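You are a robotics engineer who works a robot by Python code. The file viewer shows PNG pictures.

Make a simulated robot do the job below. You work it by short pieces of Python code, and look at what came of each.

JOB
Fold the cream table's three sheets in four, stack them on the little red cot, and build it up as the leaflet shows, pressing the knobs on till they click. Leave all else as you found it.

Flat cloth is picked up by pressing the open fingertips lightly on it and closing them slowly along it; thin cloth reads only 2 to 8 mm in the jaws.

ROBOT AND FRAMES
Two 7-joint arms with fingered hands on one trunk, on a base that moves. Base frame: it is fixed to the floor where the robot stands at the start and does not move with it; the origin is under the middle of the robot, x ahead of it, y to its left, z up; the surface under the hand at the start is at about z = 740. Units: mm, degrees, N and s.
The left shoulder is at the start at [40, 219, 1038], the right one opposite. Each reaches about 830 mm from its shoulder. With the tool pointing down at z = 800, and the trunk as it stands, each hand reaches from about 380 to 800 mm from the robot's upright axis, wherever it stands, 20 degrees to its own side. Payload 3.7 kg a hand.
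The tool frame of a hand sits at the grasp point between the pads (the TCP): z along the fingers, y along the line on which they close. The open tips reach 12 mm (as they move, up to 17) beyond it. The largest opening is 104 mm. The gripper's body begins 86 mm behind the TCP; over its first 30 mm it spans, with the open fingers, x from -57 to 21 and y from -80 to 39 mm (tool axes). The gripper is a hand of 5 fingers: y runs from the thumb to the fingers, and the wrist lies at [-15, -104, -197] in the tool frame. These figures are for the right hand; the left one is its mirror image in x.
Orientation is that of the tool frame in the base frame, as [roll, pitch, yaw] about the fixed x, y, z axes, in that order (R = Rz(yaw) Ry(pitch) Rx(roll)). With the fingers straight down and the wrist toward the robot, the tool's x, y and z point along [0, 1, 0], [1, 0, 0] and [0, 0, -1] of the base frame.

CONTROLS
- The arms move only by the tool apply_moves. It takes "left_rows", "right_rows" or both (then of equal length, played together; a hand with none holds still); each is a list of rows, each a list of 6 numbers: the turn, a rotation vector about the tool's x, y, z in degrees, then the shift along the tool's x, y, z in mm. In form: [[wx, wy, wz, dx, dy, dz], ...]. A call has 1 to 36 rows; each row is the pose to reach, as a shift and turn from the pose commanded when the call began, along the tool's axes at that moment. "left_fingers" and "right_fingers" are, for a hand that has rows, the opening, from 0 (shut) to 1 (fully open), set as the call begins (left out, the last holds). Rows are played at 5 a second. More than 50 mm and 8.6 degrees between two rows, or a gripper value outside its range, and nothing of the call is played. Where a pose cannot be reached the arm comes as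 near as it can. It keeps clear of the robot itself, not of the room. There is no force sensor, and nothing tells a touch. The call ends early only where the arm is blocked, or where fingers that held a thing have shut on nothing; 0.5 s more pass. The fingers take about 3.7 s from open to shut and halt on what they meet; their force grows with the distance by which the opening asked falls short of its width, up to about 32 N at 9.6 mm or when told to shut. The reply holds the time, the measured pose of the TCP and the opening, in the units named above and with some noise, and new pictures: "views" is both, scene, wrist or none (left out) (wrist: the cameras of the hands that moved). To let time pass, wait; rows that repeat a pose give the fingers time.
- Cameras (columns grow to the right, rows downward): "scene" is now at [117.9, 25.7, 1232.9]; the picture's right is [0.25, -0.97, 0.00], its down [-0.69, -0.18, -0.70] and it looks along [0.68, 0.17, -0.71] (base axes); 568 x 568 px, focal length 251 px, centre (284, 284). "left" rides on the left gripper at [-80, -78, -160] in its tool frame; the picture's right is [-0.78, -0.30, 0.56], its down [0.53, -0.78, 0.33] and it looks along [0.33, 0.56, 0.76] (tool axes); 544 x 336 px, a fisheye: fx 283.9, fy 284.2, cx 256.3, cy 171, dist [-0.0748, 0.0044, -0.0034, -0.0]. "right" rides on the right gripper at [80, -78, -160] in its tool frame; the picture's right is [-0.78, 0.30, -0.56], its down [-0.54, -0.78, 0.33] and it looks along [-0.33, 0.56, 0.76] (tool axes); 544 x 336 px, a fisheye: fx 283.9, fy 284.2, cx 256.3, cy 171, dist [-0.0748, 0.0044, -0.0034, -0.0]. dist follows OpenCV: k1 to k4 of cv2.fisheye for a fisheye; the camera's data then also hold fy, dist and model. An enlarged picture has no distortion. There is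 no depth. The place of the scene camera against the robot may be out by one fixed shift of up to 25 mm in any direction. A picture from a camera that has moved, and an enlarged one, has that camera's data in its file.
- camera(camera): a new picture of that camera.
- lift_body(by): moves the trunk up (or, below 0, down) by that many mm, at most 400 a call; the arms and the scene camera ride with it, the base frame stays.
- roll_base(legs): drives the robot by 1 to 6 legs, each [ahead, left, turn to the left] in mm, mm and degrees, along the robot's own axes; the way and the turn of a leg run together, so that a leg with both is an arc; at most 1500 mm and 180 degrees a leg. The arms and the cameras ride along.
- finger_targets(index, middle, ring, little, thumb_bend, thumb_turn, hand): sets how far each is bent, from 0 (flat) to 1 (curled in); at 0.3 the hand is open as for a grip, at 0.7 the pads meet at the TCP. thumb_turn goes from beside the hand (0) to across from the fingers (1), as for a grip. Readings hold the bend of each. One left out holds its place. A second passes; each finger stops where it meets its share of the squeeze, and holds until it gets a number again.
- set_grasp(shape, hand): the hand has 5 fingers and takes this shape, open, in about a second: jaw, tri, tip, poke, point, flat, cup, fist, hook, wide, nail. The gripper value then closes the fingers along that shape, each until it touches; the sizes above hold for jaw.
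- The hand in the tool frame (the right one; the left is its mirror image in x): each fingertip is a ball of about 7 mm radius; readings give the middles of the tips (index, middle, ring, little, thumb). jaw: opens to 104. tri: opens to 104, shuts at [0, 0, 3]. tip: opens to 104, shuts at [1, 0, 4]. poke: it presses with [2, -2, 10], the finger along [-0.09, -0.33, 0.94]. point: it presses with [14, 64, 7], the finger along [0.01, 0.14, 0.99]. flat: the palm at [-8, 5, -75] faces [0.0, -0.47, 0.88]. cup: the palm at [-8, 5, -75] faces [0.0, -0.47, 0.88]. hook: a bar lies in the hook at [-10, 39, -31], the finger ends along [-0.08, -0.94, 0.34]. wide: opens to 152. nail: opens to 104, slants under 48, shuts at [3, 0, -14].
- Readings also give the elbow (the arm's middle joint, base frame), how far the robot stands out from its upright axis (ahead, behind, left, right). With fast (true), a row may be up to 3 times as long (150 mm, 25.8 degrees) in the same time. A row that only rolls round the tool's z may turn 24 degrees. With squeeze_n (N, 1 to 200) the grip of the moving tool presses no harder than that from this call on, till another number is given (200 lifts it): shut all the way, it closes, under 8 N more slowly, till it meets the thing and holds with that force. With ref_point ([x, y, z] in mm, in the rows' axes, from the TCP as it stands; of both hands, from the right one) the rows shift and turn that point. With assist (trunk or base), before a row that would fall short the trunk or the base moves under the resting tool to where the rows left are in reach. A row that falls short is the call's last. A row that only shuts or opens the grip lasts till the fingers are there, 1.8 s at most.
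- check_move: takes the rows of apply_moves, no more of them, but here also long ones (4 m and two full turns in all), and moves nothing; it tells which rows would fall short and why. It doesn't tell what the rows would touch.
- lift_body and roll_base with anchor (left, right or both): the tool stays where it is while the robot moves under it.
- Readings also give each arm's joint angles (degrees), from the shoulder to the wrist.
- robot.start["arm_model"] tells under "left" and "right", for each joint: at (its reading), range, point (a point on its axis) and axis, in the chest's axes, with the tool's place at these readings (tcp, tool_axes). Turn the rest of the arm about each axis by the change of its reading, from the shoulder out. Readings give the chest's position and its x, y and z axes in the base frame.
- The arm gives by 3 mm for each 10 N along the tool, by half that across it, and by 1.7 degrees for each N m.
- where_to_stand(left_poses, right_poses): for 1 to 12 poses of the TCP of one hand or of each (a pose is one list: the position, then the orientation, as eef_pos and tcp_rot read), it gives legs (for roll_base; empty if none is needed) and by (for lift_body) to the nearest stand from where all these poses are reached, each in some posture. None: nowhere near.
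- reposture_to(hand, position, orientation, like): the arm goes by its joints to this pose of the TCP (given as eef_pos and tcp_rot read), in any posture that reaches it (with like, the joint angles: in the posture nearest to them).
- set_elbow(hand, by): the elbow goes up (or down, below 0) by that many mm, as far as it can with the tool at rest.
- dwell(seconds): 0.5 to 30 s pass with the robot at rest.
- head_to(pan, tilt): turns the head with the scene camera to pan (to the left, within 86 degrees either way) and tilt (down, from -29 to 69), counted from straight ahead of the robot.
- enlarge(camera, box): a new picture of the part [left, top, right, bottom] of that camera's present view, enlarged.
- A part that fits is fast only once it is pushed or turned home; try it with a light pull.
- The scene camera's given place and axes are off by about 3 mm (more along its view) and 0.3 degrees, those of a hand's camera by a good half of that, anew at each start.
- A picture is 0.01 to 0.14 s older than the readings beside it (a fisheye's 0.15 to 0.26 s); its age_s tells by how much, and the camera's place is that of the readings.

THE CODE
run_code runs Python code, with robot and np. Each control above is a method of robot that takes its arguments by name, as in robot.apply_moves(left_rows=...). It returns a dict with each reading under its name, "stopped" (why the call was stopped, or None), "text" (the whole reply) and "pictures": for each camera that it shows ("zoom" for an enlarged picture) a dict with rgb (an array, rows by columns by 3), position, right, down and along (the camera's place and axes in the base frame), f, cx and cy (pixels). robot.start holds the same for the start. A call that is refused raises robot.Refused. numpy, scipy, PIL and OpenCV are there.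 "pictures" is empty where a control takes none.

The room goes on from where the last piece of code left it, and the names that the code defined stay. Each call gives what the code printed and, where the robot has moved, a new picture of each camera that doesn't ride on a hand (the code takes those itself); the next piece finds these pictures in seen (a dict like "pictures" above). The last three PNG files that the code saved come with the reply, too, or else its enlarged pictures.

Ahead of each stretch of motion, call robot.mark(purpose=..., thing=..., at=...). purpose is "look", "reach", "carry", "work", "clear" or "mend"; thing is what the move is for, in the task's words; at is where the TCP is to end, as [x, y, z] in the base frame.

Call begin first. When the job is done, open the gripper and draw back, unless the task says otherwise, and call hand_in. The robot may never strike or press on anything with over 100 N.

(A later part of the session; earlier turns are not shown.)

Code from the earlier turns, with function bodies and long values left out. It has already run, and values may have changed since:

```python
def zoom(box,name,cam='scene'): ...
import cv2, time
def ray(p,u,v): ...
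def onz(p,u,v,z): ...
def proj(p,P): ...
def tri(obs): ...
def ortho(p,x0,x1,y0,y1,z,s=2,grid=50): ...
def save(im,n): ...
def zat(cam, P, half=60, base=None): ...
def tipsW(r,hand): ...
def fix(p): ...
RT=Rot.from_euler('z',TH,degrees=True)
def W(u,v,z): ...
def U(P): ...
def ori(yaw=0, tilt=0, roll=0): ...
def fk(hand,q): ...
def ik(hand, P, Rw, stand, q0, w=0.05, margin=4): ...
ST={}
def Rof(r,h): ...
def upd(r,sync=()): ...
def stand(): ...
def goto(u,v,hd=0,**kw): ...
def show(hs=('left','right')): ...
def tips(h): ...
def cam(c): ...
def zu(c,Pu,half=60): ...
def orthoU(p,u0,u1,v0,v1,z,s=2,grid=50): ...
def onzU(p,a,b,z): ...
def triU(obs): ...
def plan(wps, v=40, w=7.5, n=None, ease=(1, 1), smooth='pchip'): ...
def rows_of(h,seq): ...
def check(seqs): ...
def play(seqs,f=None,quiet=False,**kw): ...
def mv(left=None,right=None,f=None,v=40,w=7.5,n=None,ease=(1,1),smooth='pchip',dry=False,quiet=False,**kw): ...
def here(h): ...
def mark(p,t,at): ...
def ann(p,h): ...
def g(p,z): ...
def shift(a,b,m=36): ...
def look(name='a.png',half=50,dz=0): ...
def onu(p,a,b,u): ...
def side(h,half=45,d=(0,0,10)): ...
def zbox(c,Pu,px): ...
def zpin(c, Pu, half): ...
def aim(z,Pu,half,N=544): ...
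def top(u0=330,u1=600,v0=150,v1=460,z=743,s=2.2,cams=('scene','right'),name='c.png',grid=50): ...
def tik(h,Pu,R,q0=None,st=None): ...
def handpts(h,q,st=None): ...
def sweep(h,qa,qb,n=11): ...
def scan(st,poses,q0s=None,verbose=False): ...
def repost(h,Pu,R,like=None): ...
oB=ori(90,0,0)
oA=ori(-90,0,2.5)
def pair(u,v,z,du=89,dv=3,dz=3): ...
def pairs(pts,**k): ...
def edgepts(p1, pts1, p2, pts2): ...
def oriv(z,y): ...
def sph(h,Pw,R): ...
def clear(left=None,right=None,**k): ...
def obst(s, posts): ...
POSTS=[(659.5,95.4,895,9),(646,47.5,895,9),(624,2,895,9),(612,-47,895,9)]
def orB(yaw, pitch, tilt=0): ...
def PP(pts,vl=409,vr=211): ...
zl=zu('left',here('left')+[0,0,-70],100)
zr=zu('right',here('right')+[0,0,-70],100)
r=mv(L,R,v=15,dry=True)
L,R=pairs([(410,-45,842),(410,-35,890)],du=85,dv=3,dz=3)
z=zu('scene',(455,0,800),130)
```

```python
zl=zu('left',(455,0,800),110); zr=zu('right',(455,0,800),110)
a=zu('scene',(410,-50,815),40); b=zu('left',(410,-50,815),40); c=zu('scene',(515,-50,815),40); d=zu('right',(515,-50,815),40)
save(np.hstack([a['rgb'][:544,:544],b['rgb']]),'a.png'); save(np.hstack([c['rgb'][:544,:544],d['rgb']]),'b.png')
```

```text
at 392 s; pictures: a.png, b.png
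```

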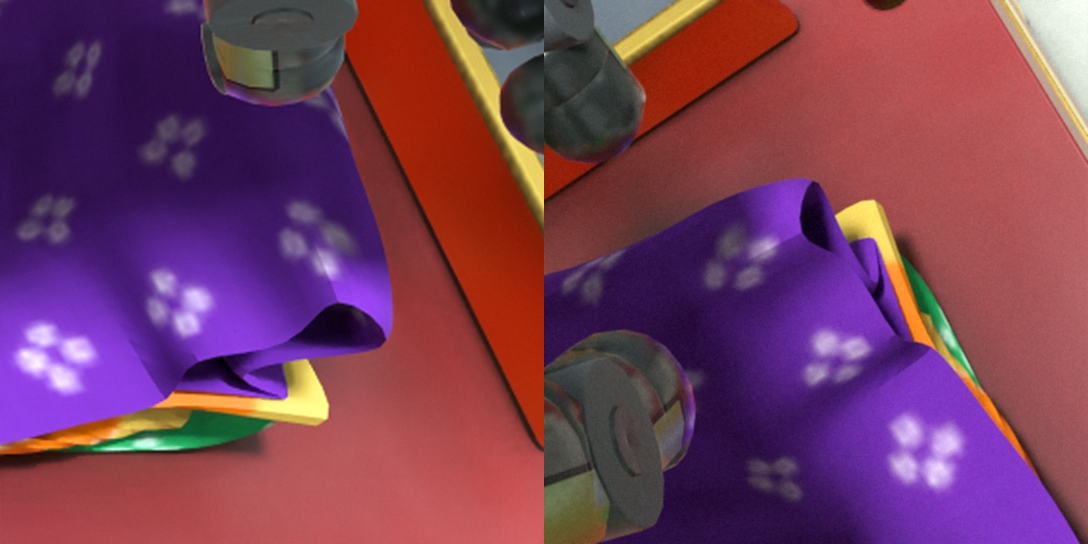

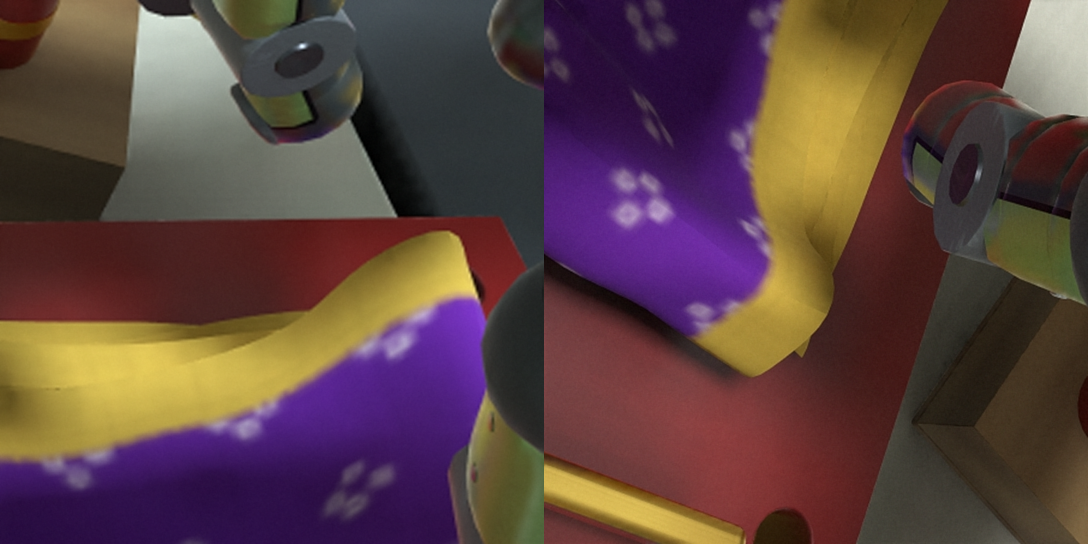

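```python
print('near crease top',triU([(a,340,303),(b,801-544,215)]),'tip',triU([(a,385,341),(b,812-544,180)]))
print('near orange corner',triU([(a,327,420),(b,876-544,201)]))
print('near purple lower',triU([(a,287,397),(b,874-544,240)]))
print('far crease top',triU([(c,440,232),(d,828-544,310)]),'inner',triU([(c,455,297),(d,745-544,297)]))
print('top centre',triU([(a,178,303),(b,838-544,357)]),triU([(a,56,357),(b,926-544,452)]))
```

```text
near crease top (array([404.3, -53. , 821. ]), [1.1, 1.1]) tip (array([401. , -59.5, 816.6]), [2.1, 2.1])
near orange corner (array([400.2, -60.7, 792.8]), [2.3, 2.3])
near purple lower (array([402. , -53.2, 797.2]), [2.3, 2.3])
far crease top (array([510.1, -63.9, 832.8]), [0.3, 0.3]) inner (array([500.3, -65.5, 827.6]), [1.5, 1.5])
top centre (array([411.2, -34.7, 810.5]), [2.1, 2.1]) (array([408.4, -19. , 798.9]), [2.4, 2.4])
at 392 s; pictures: none, as the robot has not moved
```

```python
mark('work','purple sheet: pat the crease flat',(408,-42,814))
mv([((408,-34,842),oA),((408,-42,814),oA)],[((499,-39,848),oB),((499,-48,817),oB)],v=16)
mark('clear','purple sheet',(405,-20,890))
mv([((408,-42,835),oA),((405,-20,895),oA)],[((499,-48,838),oB),((497,-35,900),oB)],v=24)
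a=zu('scene',(455,-10,810),110); b=zu('left',(455,-10,810),90); c=zu('right',(455,-10,810),90)
save(a['rgb'],'b.png'); save(np.hstack([b['rgb'],c['rgb']]),'a.png')
```

```text
left tcp [408.1 -41.8 813.9] err [ 0.1  0.2 -0.1] 0.3 w 20.7 q [ 87. -11. -91.  84.  81. -52.   6.] elb [ 418.  358. 1019.]
right tcp [499.2 -47.8 817.1] err [0.2 0.2 0.1] 0.2 w 20.2 q [ 75.  66. -74.  98. 117. -74. -63.] elb [ 251. -283. 1004.]
t 394.2 stopped None chest [  71.7  217.1 1035.4]
left tcp [405.6 -19.8 895. ] err [0.6 0.2 0. ] 0.1 w 20.7 q [ 98.  -7. -87.  88.  91. -55.   7.] elb [ 420.  380. 1081.]
right tcp [497.  -34.9 899.6] err [-0.   0.1 -0.4] 0.1 w 20.2 q [ 84.  64. -70.  99. 120. -83. -54.] elb [ 264. -277. 1026.]
t 396.1 stopped None chest [  71.9  217.3 1034.9]
at 396 s; pictures: scene, b.png, a.png
```

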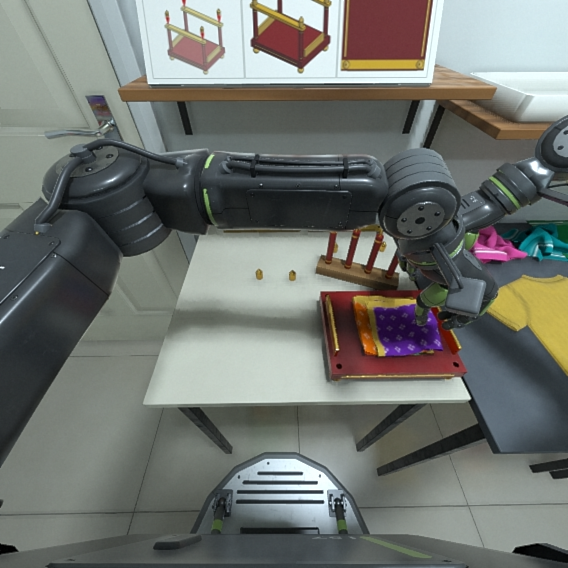

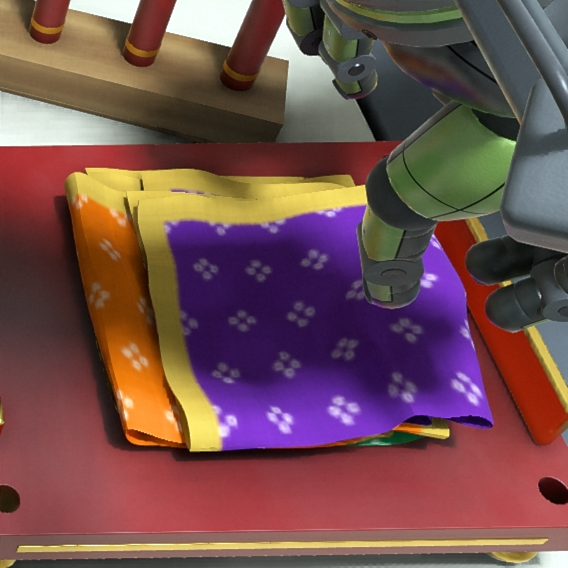

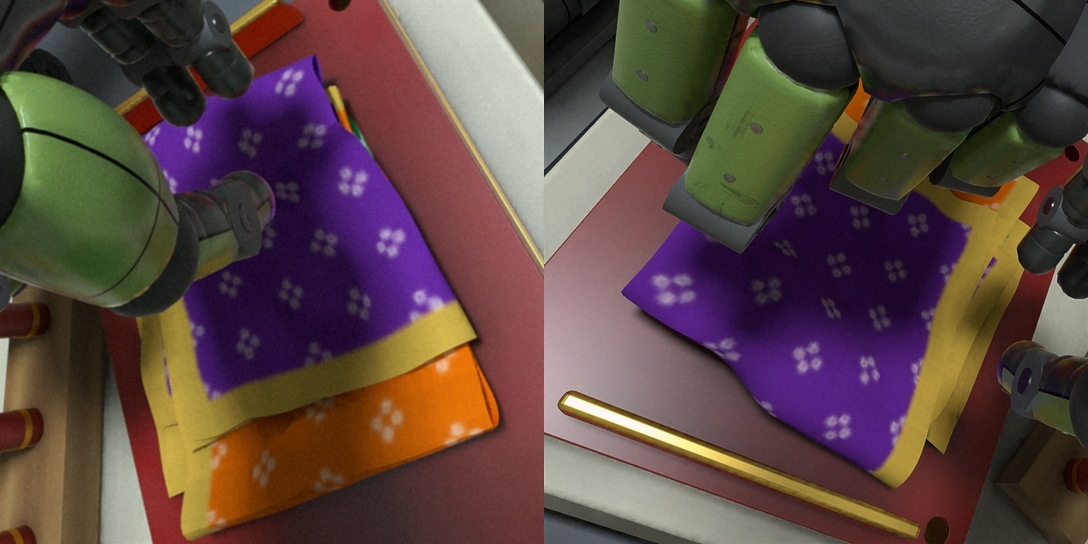

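```python
save(np.vstack([cam('left')['rgb'],cam('right')['rgb']]),'a.png')
p=robot.enlarge(camera='scene',box=[135,0,445,100])['pictures']['zoom']; save(p['rgb'],'b.png')
zr=zu('right',(632,10,830),95); save(zr['rgb'],'c.png')
```

```text
at 396 s; pictures: a.png, b.png, c.png
```

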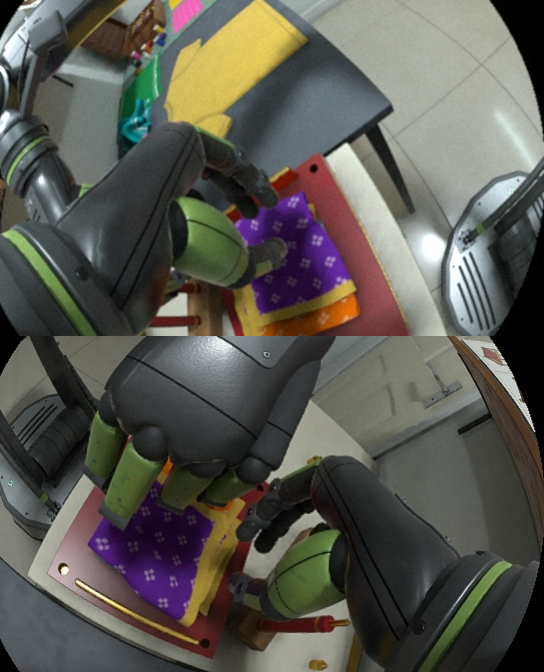

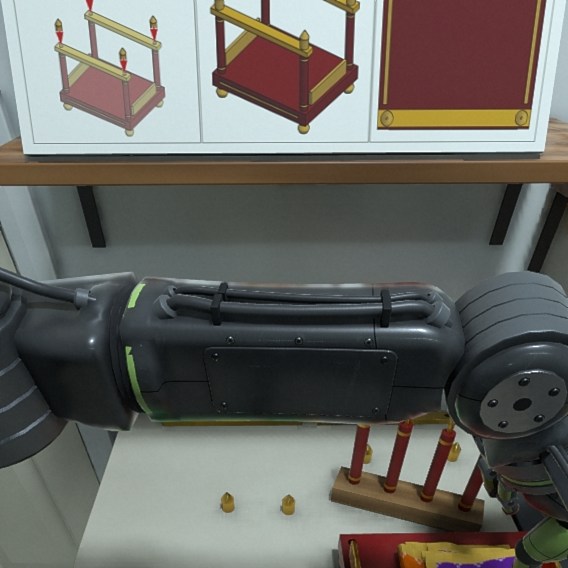

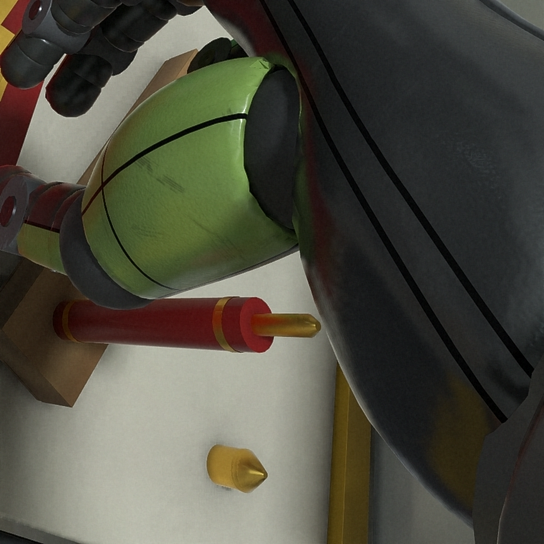

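```python
oPr=ori(-5)
L=[((398,70,905),ori(-88,0,2)),((440,200,925),ori(-65)),((530,300,935),ori(-30))]
R=[((500,-40,908),ori(84)),((530,-50,935),ori(40)),((605,-47,935),oPr)]
s=clear(L,R); obst(s,POSTS); r=mv(L,R,dry=True)
assert 'every row' in r['text']
mark('reach','post (right-most)',(605,-47,935))
mv(L,R,f=38)
a=zu('scene',(630,20,835),105); b=zu('right',(622,-20,850),75); c=zu('left',(630,20,835),105)
save(a['rgb'],'a.png'); save(np.hstack([b['rgb'],c['rgb']]),'b.png')
```

```text
hand-hand [13, 21, 35, 57, 81, 102, 123, 143, 165, 188, 201, 205, 209, 212, 214, 209, 208]
left posts [159, 165, 178, 182, 186, 190, 189, 186, 184, 185, 187, 191, 191, 192, 195, 198, 199] shelf 87
right posts [85, 84, 83, 81, 79, 77, 73, 68, 63, 57, 49, 42, 35, 28, 21, 18, 18] shelf 43
17 rows
every row is in reach
left fingertips at the last pose, as now bent (base frame): [[504.0, 344.0, 930.0], [511.0, 361.0, 930.0], [496.0, 385.0, 990.0], [498.0, 396.0, 996.0], [476.0, 366.0, 931.0]]
right fingertips at the last pose, as now bent (base frame): [[623.0, 32.0, 931.0], [625.0, 15.0, 931.0], [600.0, -2.0, 990.0], [599.0, -15.0, 997.0], [588.0, 22.0, 932.0]]
left tcp [530.6 300.6 934.7] err [ 0.6  0.6 -0.3] 0.3 w 38.0 q [105.  43. -89. 116.  79. -69.  47.] elb [ 347.  641. 1100.]
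right tcp [604.6 -46.4 935. ] err [-0.4  0.6  0. ] 0.2 w 37.0 q [ 96.  57. -80. 105.  68. -82.  53.] elb [ 299. -254. 1060.]
t 399.9 stopped None chest [  71.9  219.1 1033.7]
at 400 s; pictures: scene, a.png, b.png
```

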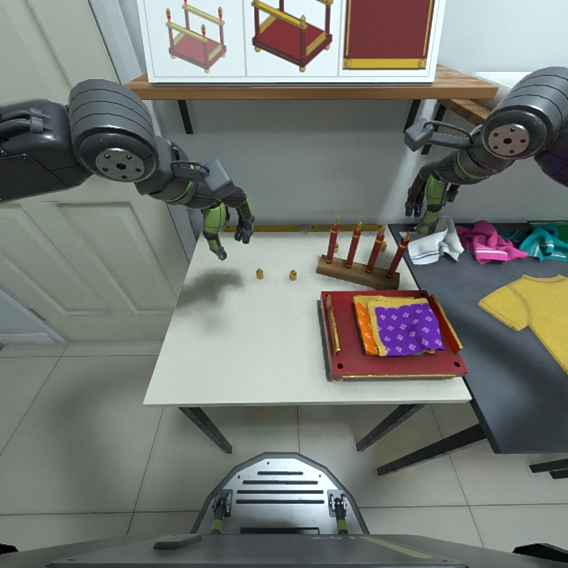

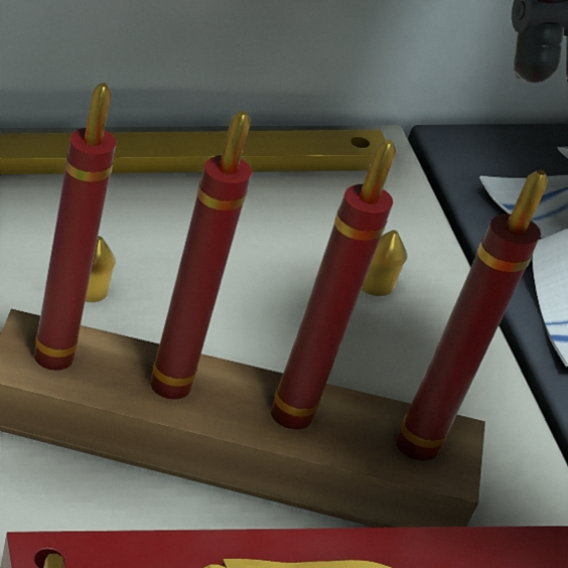

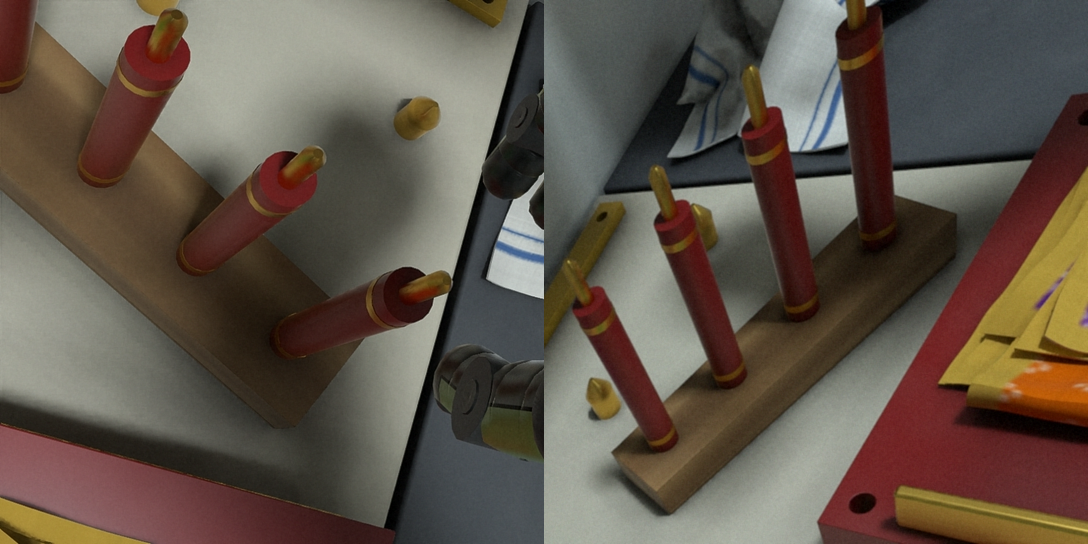

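```python
print('p4 top',triU([(a,516,229),(b,408,296)]),'tip',triU([(a,540,174),(b,446,281)]),'foot',triU([(a,420,445),(b,297,334),(c,877-544,238)]))
print('p3 top',triU([(a,369,199),(b,289,178),(c,763-544,121)]),'tip',triU([(a,385,144),(b,317,154),(c,751-544,68)]),'foot',triU([(a,293,414),(b,201,251),(c,800-544,308)]))
print('p2 top',triU([(a,229,169),(b,158,57),(c,674-544,212)]),'tip',triU([(a,241,115),(b,174,19),(c,656-544,168)]),'foot',triU([(a,172,385),(b,102,165),(c,730-544,374)]))
print('p1 top',triU([(a,95,141),(c,591-544,302)]),'tip',triU([(a,102,86),(c,569-544,262)]),'foot',triU([(a,55,356),(c,661-544,437)]))
print('knob R',triU([(a,394,232),(b,427,112)]), onzU(b,412,122,742))
for nm,p in (('scene',a),('right',b),('left',c)): print(nm,U(p['position']).round(),p['f'])
```

```text
p4 top (array([607.3, -44.3, 880.6]), [0.6, 0.6]) tip (array([607.9, -44.6, 903.4]), [0.4, 0.4]) foot (array([612.5, -47. , 768.7]), [2.2, 1.3, 3.1])
p3 top (array([625.1,   2.8, 882.2]), [1.9, 0.8, 2.4]) tip (array([625. ,   3.2, 905.2]), [1.4, 0.7, 2.0]) foot (array([627.8,   2.4, 772.3]), [3.1, 1.6, 3.9])
p2 top (array([640.4,  49.5, 883.8]), [1.6, 1.3, 2.8]) tip (array([640.7,  50.1, 906.2]), [1.4, 1.2, 2.5]) foot (array([642.8,  49.7, 774.8]), [3.2, 1.5, 4.2])
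p1 top (array([664.4,  93.1, 878.5]), [1.2, 1.2]) tip (array([661.6,  95. , 904.2]), [1.3, 1.3]) foot (array([673. ,  90.3, 762.1]), [2.9, 2.9])
knob R (array([728.2, -62.7, 783.4]), [1.5, 1.5]) [744.40978156 -68.82072106 742.        ]
scene [ 187.  211. 1215.] 1519.3
right [ 534.   40. 1094.] 769.0
left [ 424.  270. 1096.] 672.7
at 400 s; pictures: none, as the robot has not moved
```

```python
def circ(C,r,n=48,ax=(0,0,1)):
    ax=np.array(ax,float); ax/=np.linalg.norm(ax); e1=np.cross(ax,[1,0,0]); e1/=np.linalg.norm(e1); e2=np.cross(ax,e1)
    t=np.linspace(0,2*np.pi,n+1)[:,None]; return np.array(C)+r*(np.cos(t)*e1+np.sin(t)*e2)
def draw(p,curves,im=None,col=(0,255,255)):
    im=p['rgb'].copy() if im is None else im
    for cu in curves:
        q=proj(p,np.array([W(*x) for x in cu])); cv2.polylines(im,[np.round(q*16).astype(np.int32)],False,col,1,cv2.LINE_AA,4)
    return im
mark('reach','post (right-most)',(606.3,-44,864))
mv(right=[((606.3,-44,905),oPr),((606.3,-44,864),oPr)],v=22)
a=zu('scene',(607,-44,865),40); b=zu('right',(607,-44,865),40)
cs=[circ((607.3,-44.3,880.6),8.8),circ((607.3,-44.3,860.5),8.8)]
save(np.hstack([draw(a,cs,ann(a,'right'))[:544,:544],draw(b,cs,ann(b,'right'))]),'a.png')
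```

```text
right tcp [606.1 -43.8 863.9] err [-0.2  0.2 -0.1] 0.2 w 37.0 q [ 88.  58. -82. 108.  60. -75.  57.] elb [ 295. -258. 1031.]
t 401.6 stopped None chest [  71.9  219.1 1034. ]
at 402 s; pictures: scene, a.png
```

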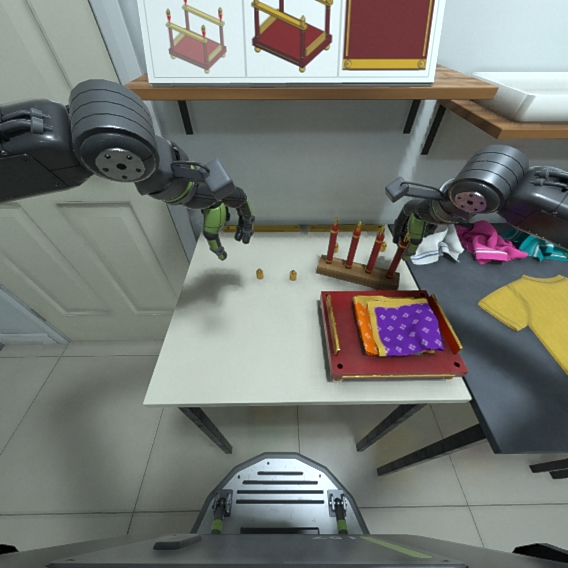

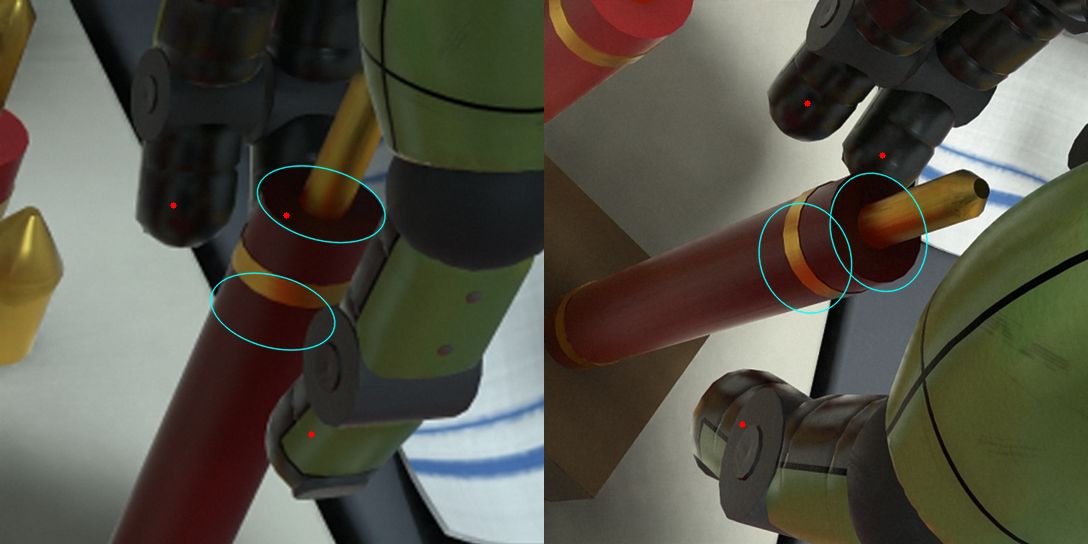

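```python
mv(right=[((606.3,-44,864),oPr)],f=0,n=6,squeeze_n=25)
print(ST['right_fingertips'])
b0=zu('right',(607,-44,830),65)
mark('carry','post: out of the holder',(606.3,-44,905))
mv(right=[((606.3,-44,905),oPr)],v=14)
a=zu('scene',(607,-44,845),80); b=zu('right',(607,-44,860),65); c=zu('left',(607,-44,845),80)
save(a['rgb'],'a.png'); save(np.hstack([b0['rgb'],b['rgb']]),'b.png'); save(c['rgb'],'c.png')
```

```text
right tcp [606.3 -43.9 864. ] err [-0.   0.1  0. ] 0.2 w 8.5 q [ 88.  58. -82. 108.  60. -75.  57.] elb [ 295. -258. 1031.]
t 404.5 stopped None chest [  72.   219.1 1034. ]
[[10.3, 12.1, 4.9], [-8.9, 8.0, 3.4], [-24.7, -5.0, -64.5], [-37.0, -6.7, -70.1], [-0.1, -11.1, 1.5]]
right tcp [606.2 -44.2 905.2] err [-0.1 -0.2  0.2] 0.2 w 7.6 q [ 92.  57. -79. 106.  64. -80.  54.] elb [ 299. -255. 1045.]
t 406.0 stopped None chest [  72.   219.1 1034. ]
at 406 s; pictures: scene, a.png, b.png, c.png
```

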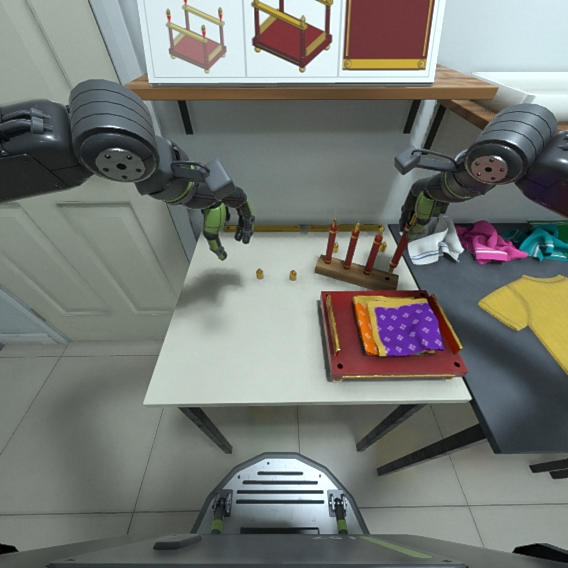

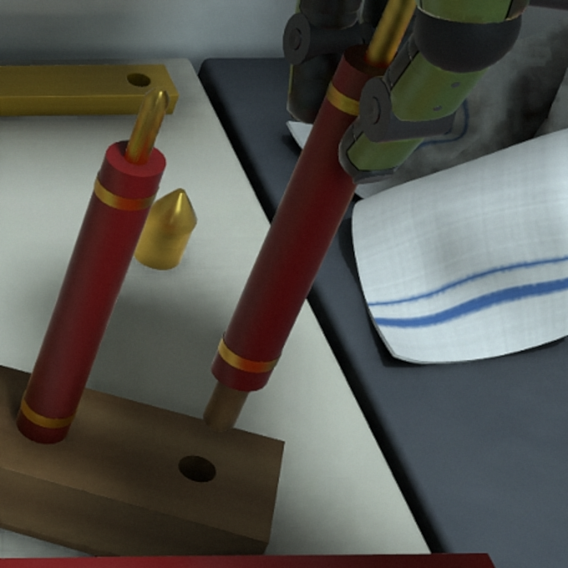

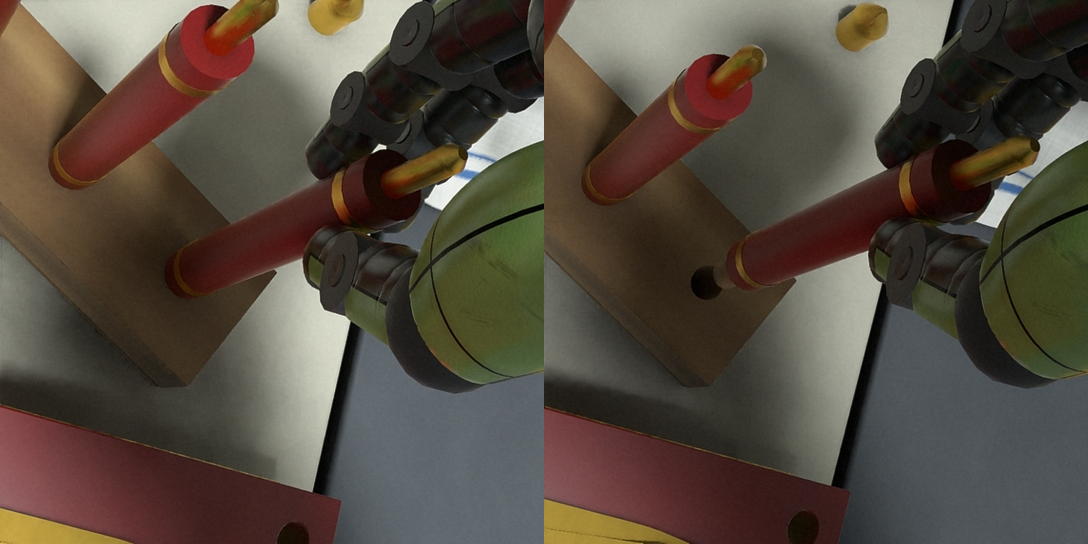

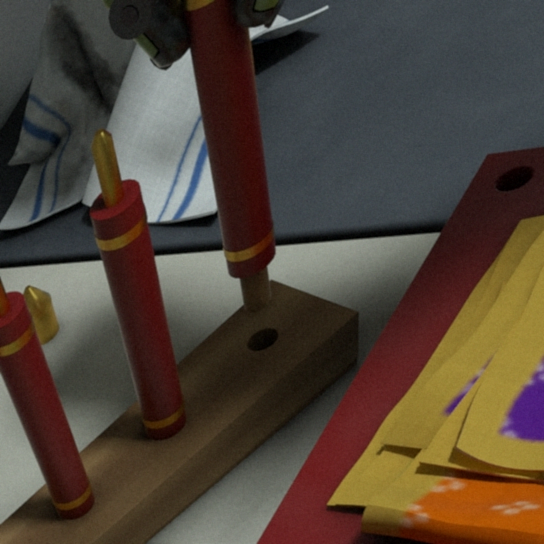

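```python
print(ST['right_fingertips'],ST['right_bend'])
print('hole',triU([(a,197,468),(b,706-544,283),(c,262,340)]))
print('p3 top',triU([(a,135,157),(b,719-544,90),(c,117,196)]))
print('held top',triU([(a,368,58),(b,963-544,177)]),'tip',onu(b,1030-544,152,607))
print('held shoulder',triU([(a,240,376),(b,750-544,264),(c,250,262)]))
print('tenon end',triU([(a,219,420),(c,258,304)]))
a2=zu('scene',(609,-42,800),28); b2=zu('right',(609,-42,800),28); c2=zu('left',(609,-42,800),28)
save(np.hstack([a2['rgb'][:544,:544],b2['rgb'],c2['rgb']]),'a.png')
b3=zu('right',(607,-44,910),35); a3=zu('scene',(607,-44,910),35); save(np.hstack([a3['rgb'][:544,:544],b3['rgb']]),'b.png')
```

```text
[[8.5, 12.6, 3.9], [-8.9, 8.0, 3.4], [-24.7, -5.0, -64.5], [-37.0, -6.7, -70.1], [-0.1, -11.1, 1.5]] [0.65, 0.7, 1.0, 1.0, 0.66, 1.0]
hole (array([604. , -39.2, 769.1]), [1.2, 1.4, 2.3])
p3 top (array([621.8,   6.9, 880.6]), [0.5, 1.1, 1.6])
held top (array([608.6, -40.6, 922.8]), [0.6, 0.6]) tip [607.  -39.5 948.2]
held shoulder (array([605.8, -40. , 808.4]), [1.8, 1.7, 2.4])
tenon end (array([609.5, -43.9, 784.1]), [0.5, 0.5])
at 406 s; pictures: a.png, b.png
```

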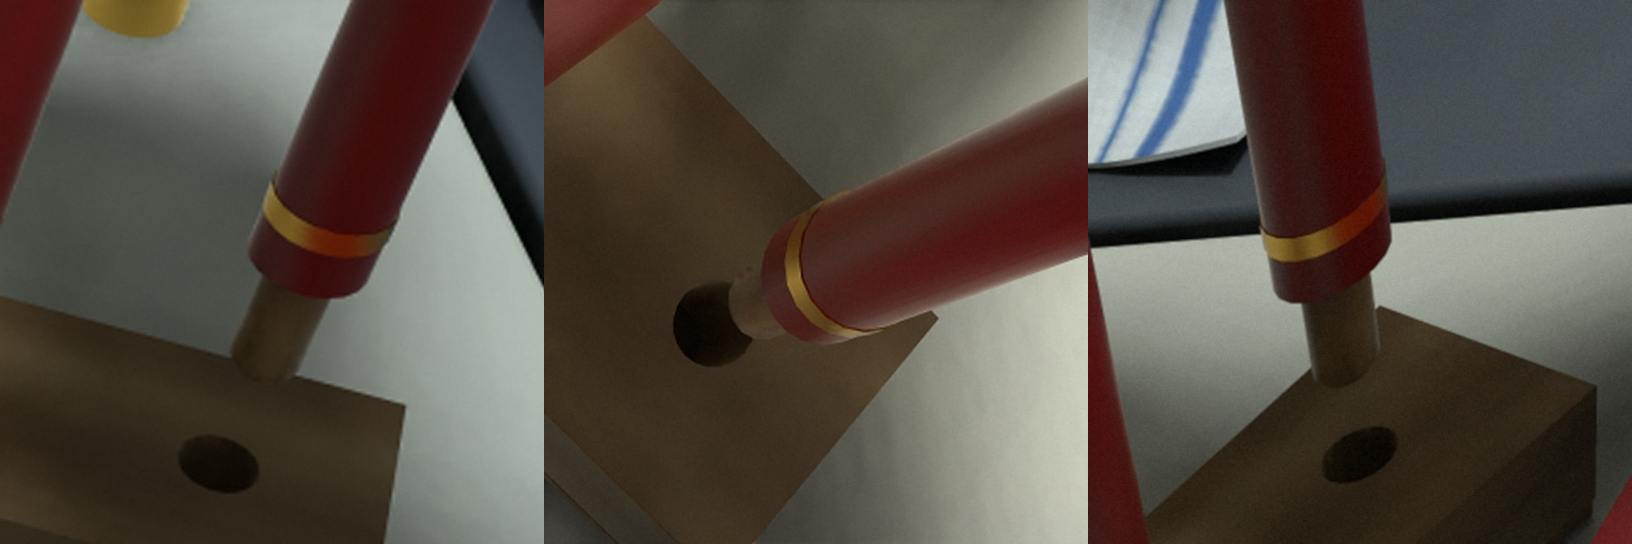

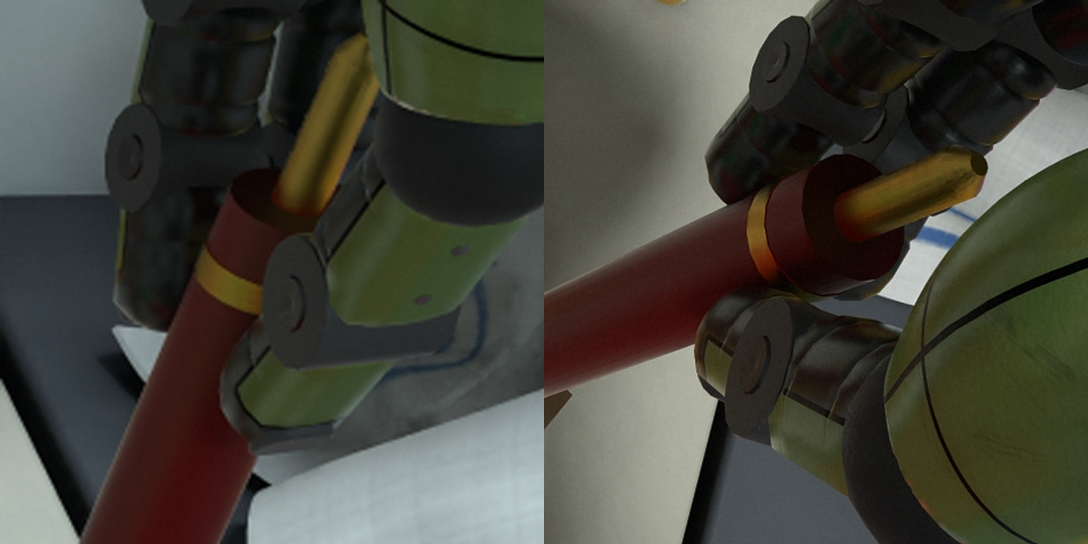

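```python
from scipy.ndimage import map_coordinates, gaussian_filter
def Wn(P): return np.array([W(*x) for x in np.atleast_2d(P)])
def samp(im,q): return np.stack([map_coordinates(im[...,k],[q[...,1],q[...,0]],order=1,mode='nearest') for k in range(3)],-1)
def rodfit(p,A,B,r,rng=4,n=40,tol=0.25,sig=1.0):
    # lateral offsets (mm) of a rod of radius r against the guess A->B, as this camera sees it
    A=np.array(A,float);B=np.array(B,float); C=U(p['position']); ax=(B-A)/np.linalg.norm(B-A)
    nrm=np.cross(ax,(A+B)/2-C); nrm/=np.linalg.norm(nrm)
    im=gaussian_filter(p['rgb'].astype(float),(sig,sig,0)); H,Wd=im.shape[:2]
    ts=np.linspace(0,1,n); ds=np.arange(-r-rng-2,r+rng+2.01,0.05)
    G=[]
    for t in ts:
        q=proj(p,Wn(A+(B-A)*t+np.array([ds[0],ds[-1]])[:,None]*nrm)) if not p.get('dist') else None
        q=proj(p,(A+(B-A)*t+ds[:,None]*nrm)@RT.as_matrix().T)
        v=samp(im,q); g=np.linalg.norm(np.gradient(np.sqrt(v+8),axis=0),axis=1)
        g[(q[:,0]<1)|(q[:,0]>Wd-2)|(q[:,1]<1)|(q[:,1]>H-2)]=0
        G.append(np.minimum(g/(np.percentile(g,97)+1e-6),1.5))
    G=np.array(G); best=(-1,)
    def sc(a,b,rr):
        o=a+(b-a)*ts; s=0
        for sg in (-1,1): s+=map_coordinates(G,[np.arange(n),(o+sg*rr-ds[0])/0.05],order=1).mean()
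        return s
    for a in np.arange(-rng,rng+.01,0.2):
        for b in np.arange(max(-rng,a-6),min(rng,a+6)+.01,0.2):
            s=sc(a,b,r)
            if s>best[0]: best=(s,a,b)
    from scipy.optimize import minimize
    m=minimize(lambda x:-sc(*x)+0.5*(x[2]-r)**2,[best[1],best[2],r],method='Nelder-Mead',options=dict(xatol=.01,fatol=1e-4,initial_simplex=np.array([best[1],best[2],r])+np.r_[np.zeros((1,3)),np.eye(3)*.15]))
    a,b,rr=m.x
    return dict(n=nrm,A=A+a*nrm,B=B+b*nrm,r=rr,s=-m.fun,cur=[np.array([A+(a+sg*rr)*nrm,B+(b+sg*rr)*nrm]) for sg in (-1,1)])
def holefit(p,C,r=5.2,rng=6,sig=1.0,free=True,arc=None):
    # a round edge in a level plane
    im=np.sqrt(gaussian_filter(p['rgb'].astype(float),(sig,sig,0))+8); M=RT.as_matrix().T
    t=np.linspace(0,2*np.pi,72,endpoint=False); e=np.c_[np.cos(t),np.sin(t),0*t]
    if arc is not None: e=e[arc(e)]
    def sc(du,dv,rr):
        c=np.array(C,float)+[du,dv,0]
        g=np.linalg.norm(samp(im,proj(p,(c+(rr+.25)*e)@M))-samp(im,proj(p,(c+(rr-.25)*e)@M)),axis=1)
        return np.sqrt(g).mean()
    g=np.arange(-rng,rng+.01,.4); best=max((sc(a,b,r),a,b) for a in g for b in g)
    from scipy.optimize import minimize
    x0=np.array([best[1],best[2],r])
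    m=minimize(lambda x:-sc(*x)+(0.05 if free else 5)*(x[2]-r)**2,x0,method='Nelder-Mead',options=dict(xatol=.01,fatol=1e-5,initial_simplex=x0+np.r_[np.zeros((1,3)),np.eye(3)*.2]))
    c=np.array(C,float)+[m.x[0],m.x[1],0]; return dict(C=c,r=m.x[2],s=-m.fun,cur=[circ(c,m.x[2])])
def solve2(fits,key,z0):
    # the point at height z0 that lies in every camera's plane through the rod
    M=[];y=[]
    for f in fits:
        t=(z0-f['A'][2])/(f['B'][2]-f['A'][2]); P=f['A']+t*(f['B']-f['A']); M.append(f['n'][:2]); y.append(f['n'][:2]@P[:2])
    x,*_=np.linalg.lstsq(np.array(M),np.array(y),rcond=None); return x,np.array(M)@x-np.array(y)
print(np.allclose(W(1,2,3),np.array([1,2,3.])@RT.as_matrix().T))
fs=[rodfit(p,(605.3,-39.6,825),(607.5,-40.3,890),8) for p in (a,b,c)]
for f in fs: print(f['A'].round(1),f['B'].round(1),round(f['r'],2),round(f['s'],2),f['n'].round(2))
for S in ((0,1),(1,2),(0,1,2)): print(S,solve2([fs[i] for i in S],0,811),solve2([fs[i] for i in S],0,901))
ft=[rodfit(p,(604.5,-39.3,792),(604.8,-39.4,803),4.8,rng=3) for p in (a2,c2)]; print([(f['r'],f['s']) for f in ft])
hs=[holefit(p,(604,-39.2,770)) for p in (a2,b2,c2)]; print([(h['C'].round(1),round(h['r'],2)) for h in hs])
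save(np.hstack([draw(p,f['cur']+h['cur'])[:544,:544] for p,f,h in zip((a,b,c),fs,hs)]),'a.png')
```

```text
True
[604.6 -40.7 825. ] [606.7 -41.6 890. ] 8.08 1.66 [ 0.51  0.86 -0.01]
[604.9 -39.9 825. ] [607.6 -40.2 890. ] 8.28 2.01 [ 0.74  0.67 -0.02]
[607.3 -38.4 824.9] [610.1 -38.7 889.9] 8.04 2.0 [ 0.85  0.52 -0.02]
(0, 1) (array([605.80732528, -41.45890163]), array([5.68434189e-14, 0.00000000e+00])) (array([612.1283062 , -44.72185875]), array([1.13686838e-13, 0.00000000e+00]))
(1, 2) (array([614.43464112, -50.90326774]), array([0., 0.])) (array([618.50875531, -51.70656853]), array([2.27373675e-13, 1.70530257e-13]))
(0, 1, 2) (array([609.61790534, -44.17386685]), array([-0.40001899,  0.98217702, -0.6110409 ])) (array([614.94647266, -46.72974832]), array([-0.2958395 ,  0.72638241, -0.45190363]))
[(np.float64(4.769824071043455), np.float64(2.3205472055061387)), (np.float64(4.8264186551172), np.float64(1.7845010513180453))]
[(array([601.8, -39.4, 770. ]), np.float64(5.86)), (array([602.7, -38.9, 770. ]), np.float64(5.88)), (array([606.1, -38.8, 770. ]), np.float64(5.83))]
at 406 s; pictures: a.png
```

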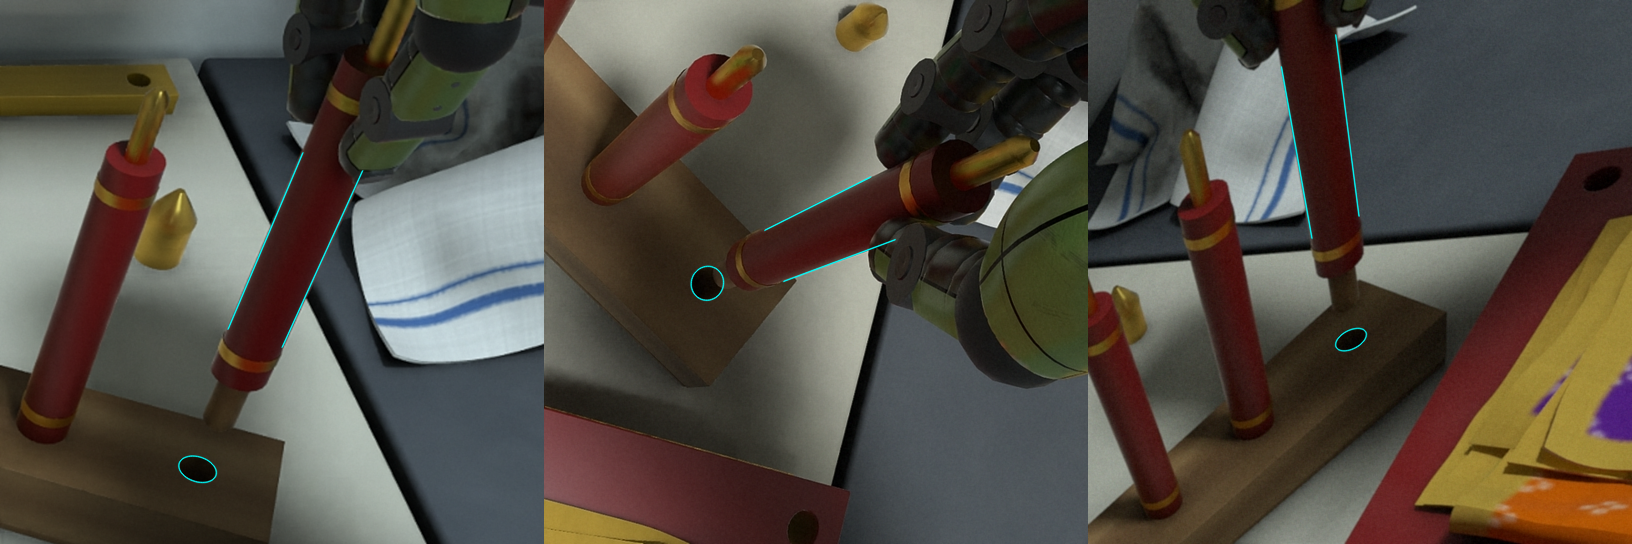

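```python
oNR=ori(80)
R=[((595,-48,940),ori(2)),((480,-80,948),ori(45)),((390,-93,938),ori(77)),((382,-93.5,912),oNR)]
s=clear(None,R); obst(s,POSTS[:3]); r=mv(right=R,dry=True)
assert 'every row' in r['text']
mark('carry','post: to the near right hole',(382,-93.5,912))
mv(right=R,v=32)
def shots(C,cams=('scene','right'),h1=70,h2=22):
    return [zu(k,(C[0],C[1],C[2]+55),h1) for k in cams],[zu(k,(C[0],C[1],C[2]+8),h2) for k in cams]
Pw,Pn=shots((377,-95,788),('scene','right','left'))
save(np.hstack([p['rgb'][:544,:544] for p in Pw]),'a.png'); save(np.hstack([p['rgb'][:544,:544] for p in Pn]),'b.png')
```

```text
hand-hand [207, 210, 218, 230, 246, 265, 285, 297, 301, 298, 297, 297, 300, 306, 309]
right posts [32, 48, 60, 69, 82, 97, 112, 127, 144, 158, 172, 187, 200, 199, 198] shelf 44
15 rows
every row is in reach
right fingertips at the last pose, as now bent (base frame): [[382.0, -36.0, 908.0], [400.0, -42.0, 909.0], [415.0, -56.0, 977.0], [427.0, -57.0, 982.0], [389.0, -60.0, 910.0]]
right tcp [381.9 -93.4 911.8] err [-0.1  0.1 -0.2] 0.4 w 3.5 q [ 84.  92. -69. 120. 126. -79. -51.] elb [ 116. -317. 1043.]
t 409.5 stopped None chest [  71.3  218.7 1036.7]
at 409 s; pictures: scene, a.png, b.png
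```

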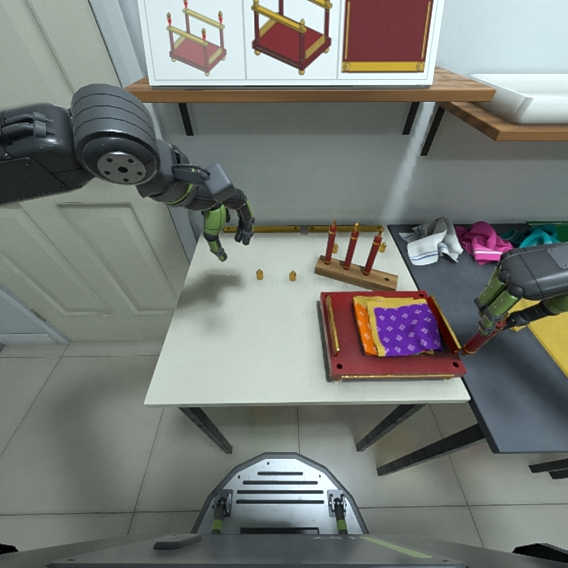

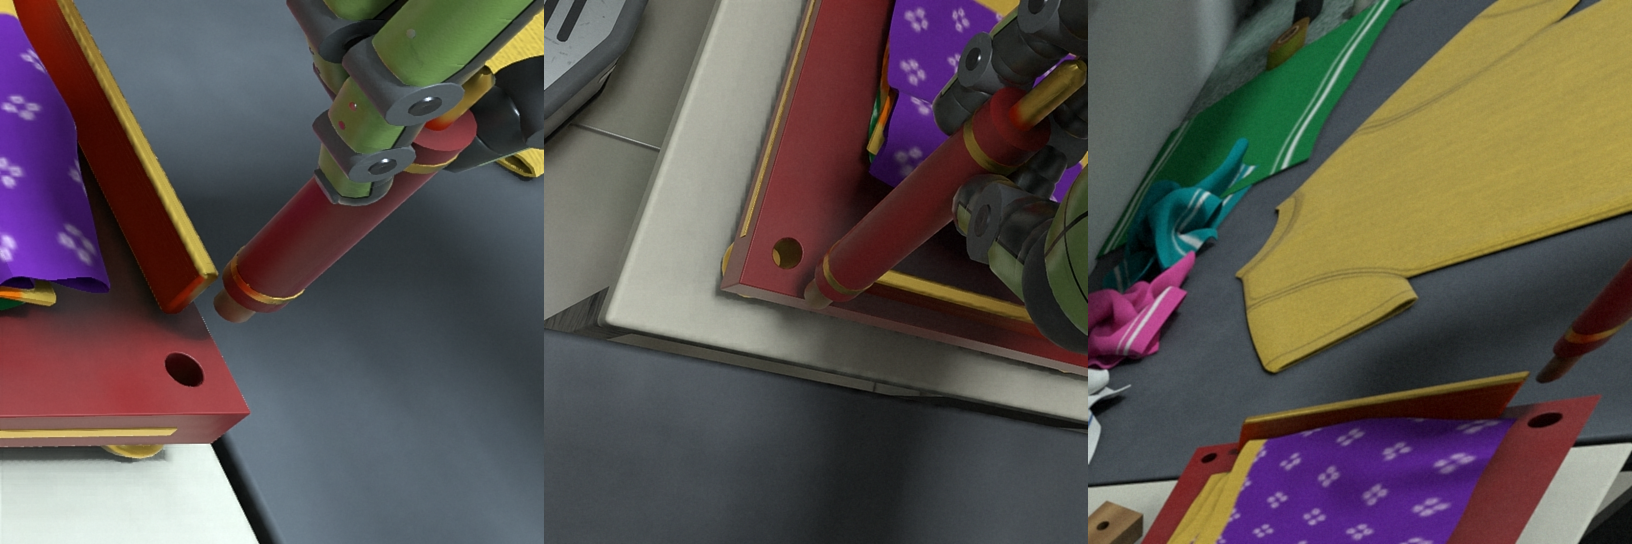

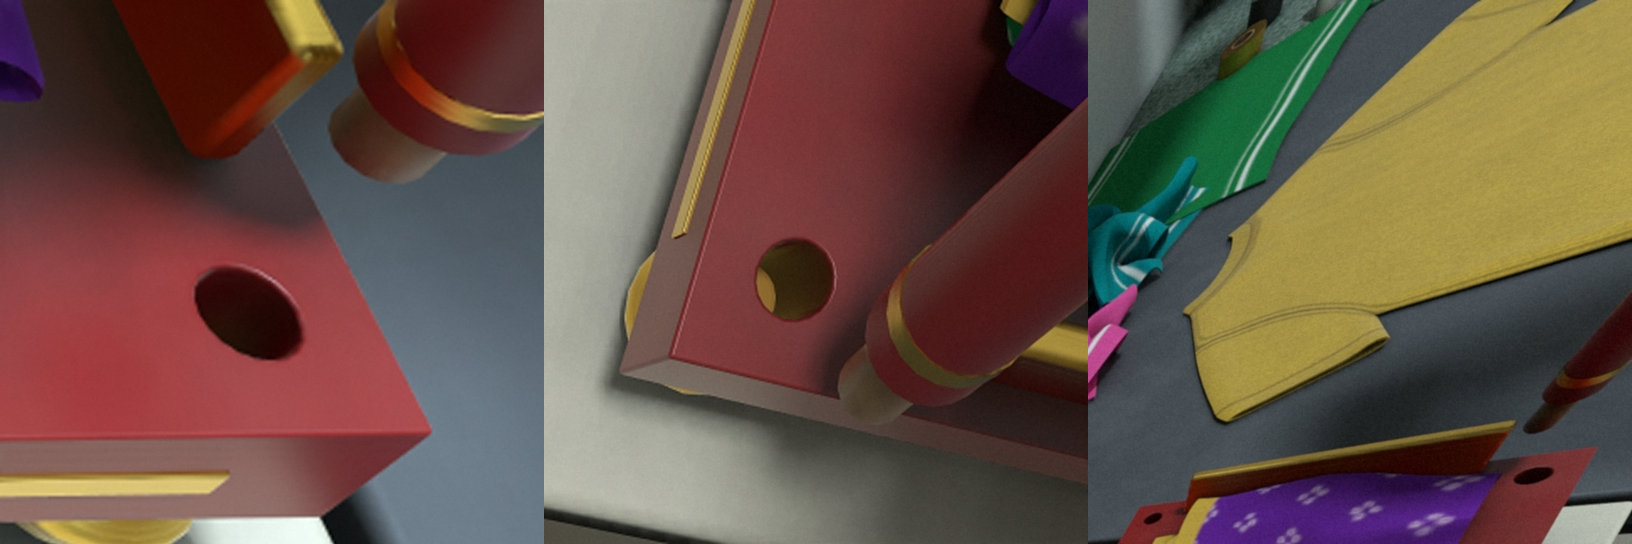

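```python
print(ST['right_fingertips'],ST['right_bend'])
a,b,c=Pw
print('top',triU([(a,441,130),(b,1020-544,120)]),'tenon',triU([(a,229,309),(b,818-544,296)]),'shoulder',triU([(a,252,282),(b,838-544,277)]))
b3=zu('right',here('right'),35); a3=zu('scene',here('right'),35); save(np.hstack([ann(a3,'right')[:544,:544],ann(b3,'right')]),'b.png')
```

```text
[[11.9, 14.9, 5.7], [-9.7, 1.4, 0.1], [-24.7, -5.0, -64.5], [-37.0, -6.7, -70.1], [1.0, -5.0, -0.1]] [0.6, 0.73, 1.0, 1.0, 0.68, 1.0]
top (array([375.4, -83.3, 927.8]), [1.9, 1.9]) tenon (array([ 389.3, -109.3,  799.4]), [2.0, 2.0]) shoulder (array([ 387.8, -105.3,  818.8]), [2.5, 2.5])
at 409 s; pictures: b.png
```

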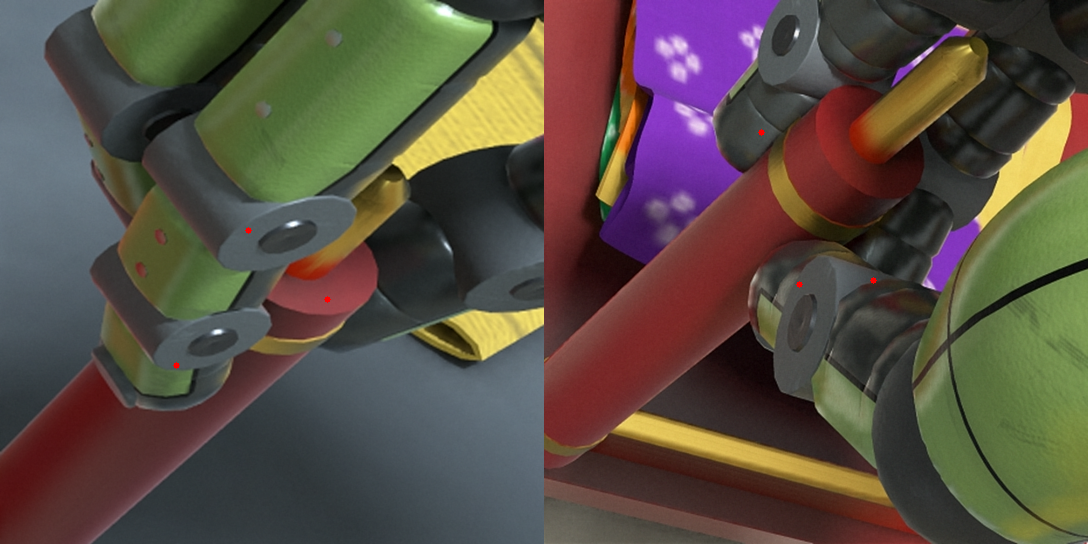

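```python
def postfit(ps,T,Bt,z0,z1,r=8,rng=4,show_=None):
    T=np.array(T,float);Bt=np.array(Bt,float); at=lambda z:Bt+(T-Bt)*(z-Bt[2])/(T[2]-Bt[2])
    fs=[rodfit(p,at(z0),at(z1),r,rng=rng) for p in ps]
    x0,e0=solve2(fs,0,Bt[2]); x1,e1=solve2(fs,0,T[2])
    return np.r_[x1,T[2]],np.r_[x0,Bt[2]],fs
T,Bt,fs=postfit([a,b],(375.4,-83.3,927.8),(389.3,-109.3,799.4),832,885)
print(T.round(1),Bt.round(1),[(round(f['r'],2),round(f['s'],2)) for f in fs])
hs=[holefit(p,(377,-95,788),r=5.4) for p in Pn]; print([(h['C'].round(1),round(h['r'],2)) for h in hs])
save(np.hstack([draw(p,f['cur']+h['cur'])[:544,:544] for p,f,h in zip((a,b),fs,hs)]),'a.png')
print(triU([(Pn[0],*proj(Pn[0],W(*hs[0]['C']))[0]),(Pn[1],*proj(Pn[1],W(*hs[1]['C']))[0])]))
```

```text
[376.3 -82.7 927.8] [ 388.6 -107.2  799.4] [(np.float64(7.93), np.float64(2.06)), (np.float64(8.28), np.float64(1.59))]
[(array([377.1, -95.1, 788. ]), np.float64(5.37)), (array([376.2, -96.4, 788. ]), np.float64(5.48)), (array([382.3, -94.6, 788. ]), np.float64(5.11))]
(array([377.1, -95.9, 786.6]), [0.5, 0.5])
at 409 s; pictures: a.png
```

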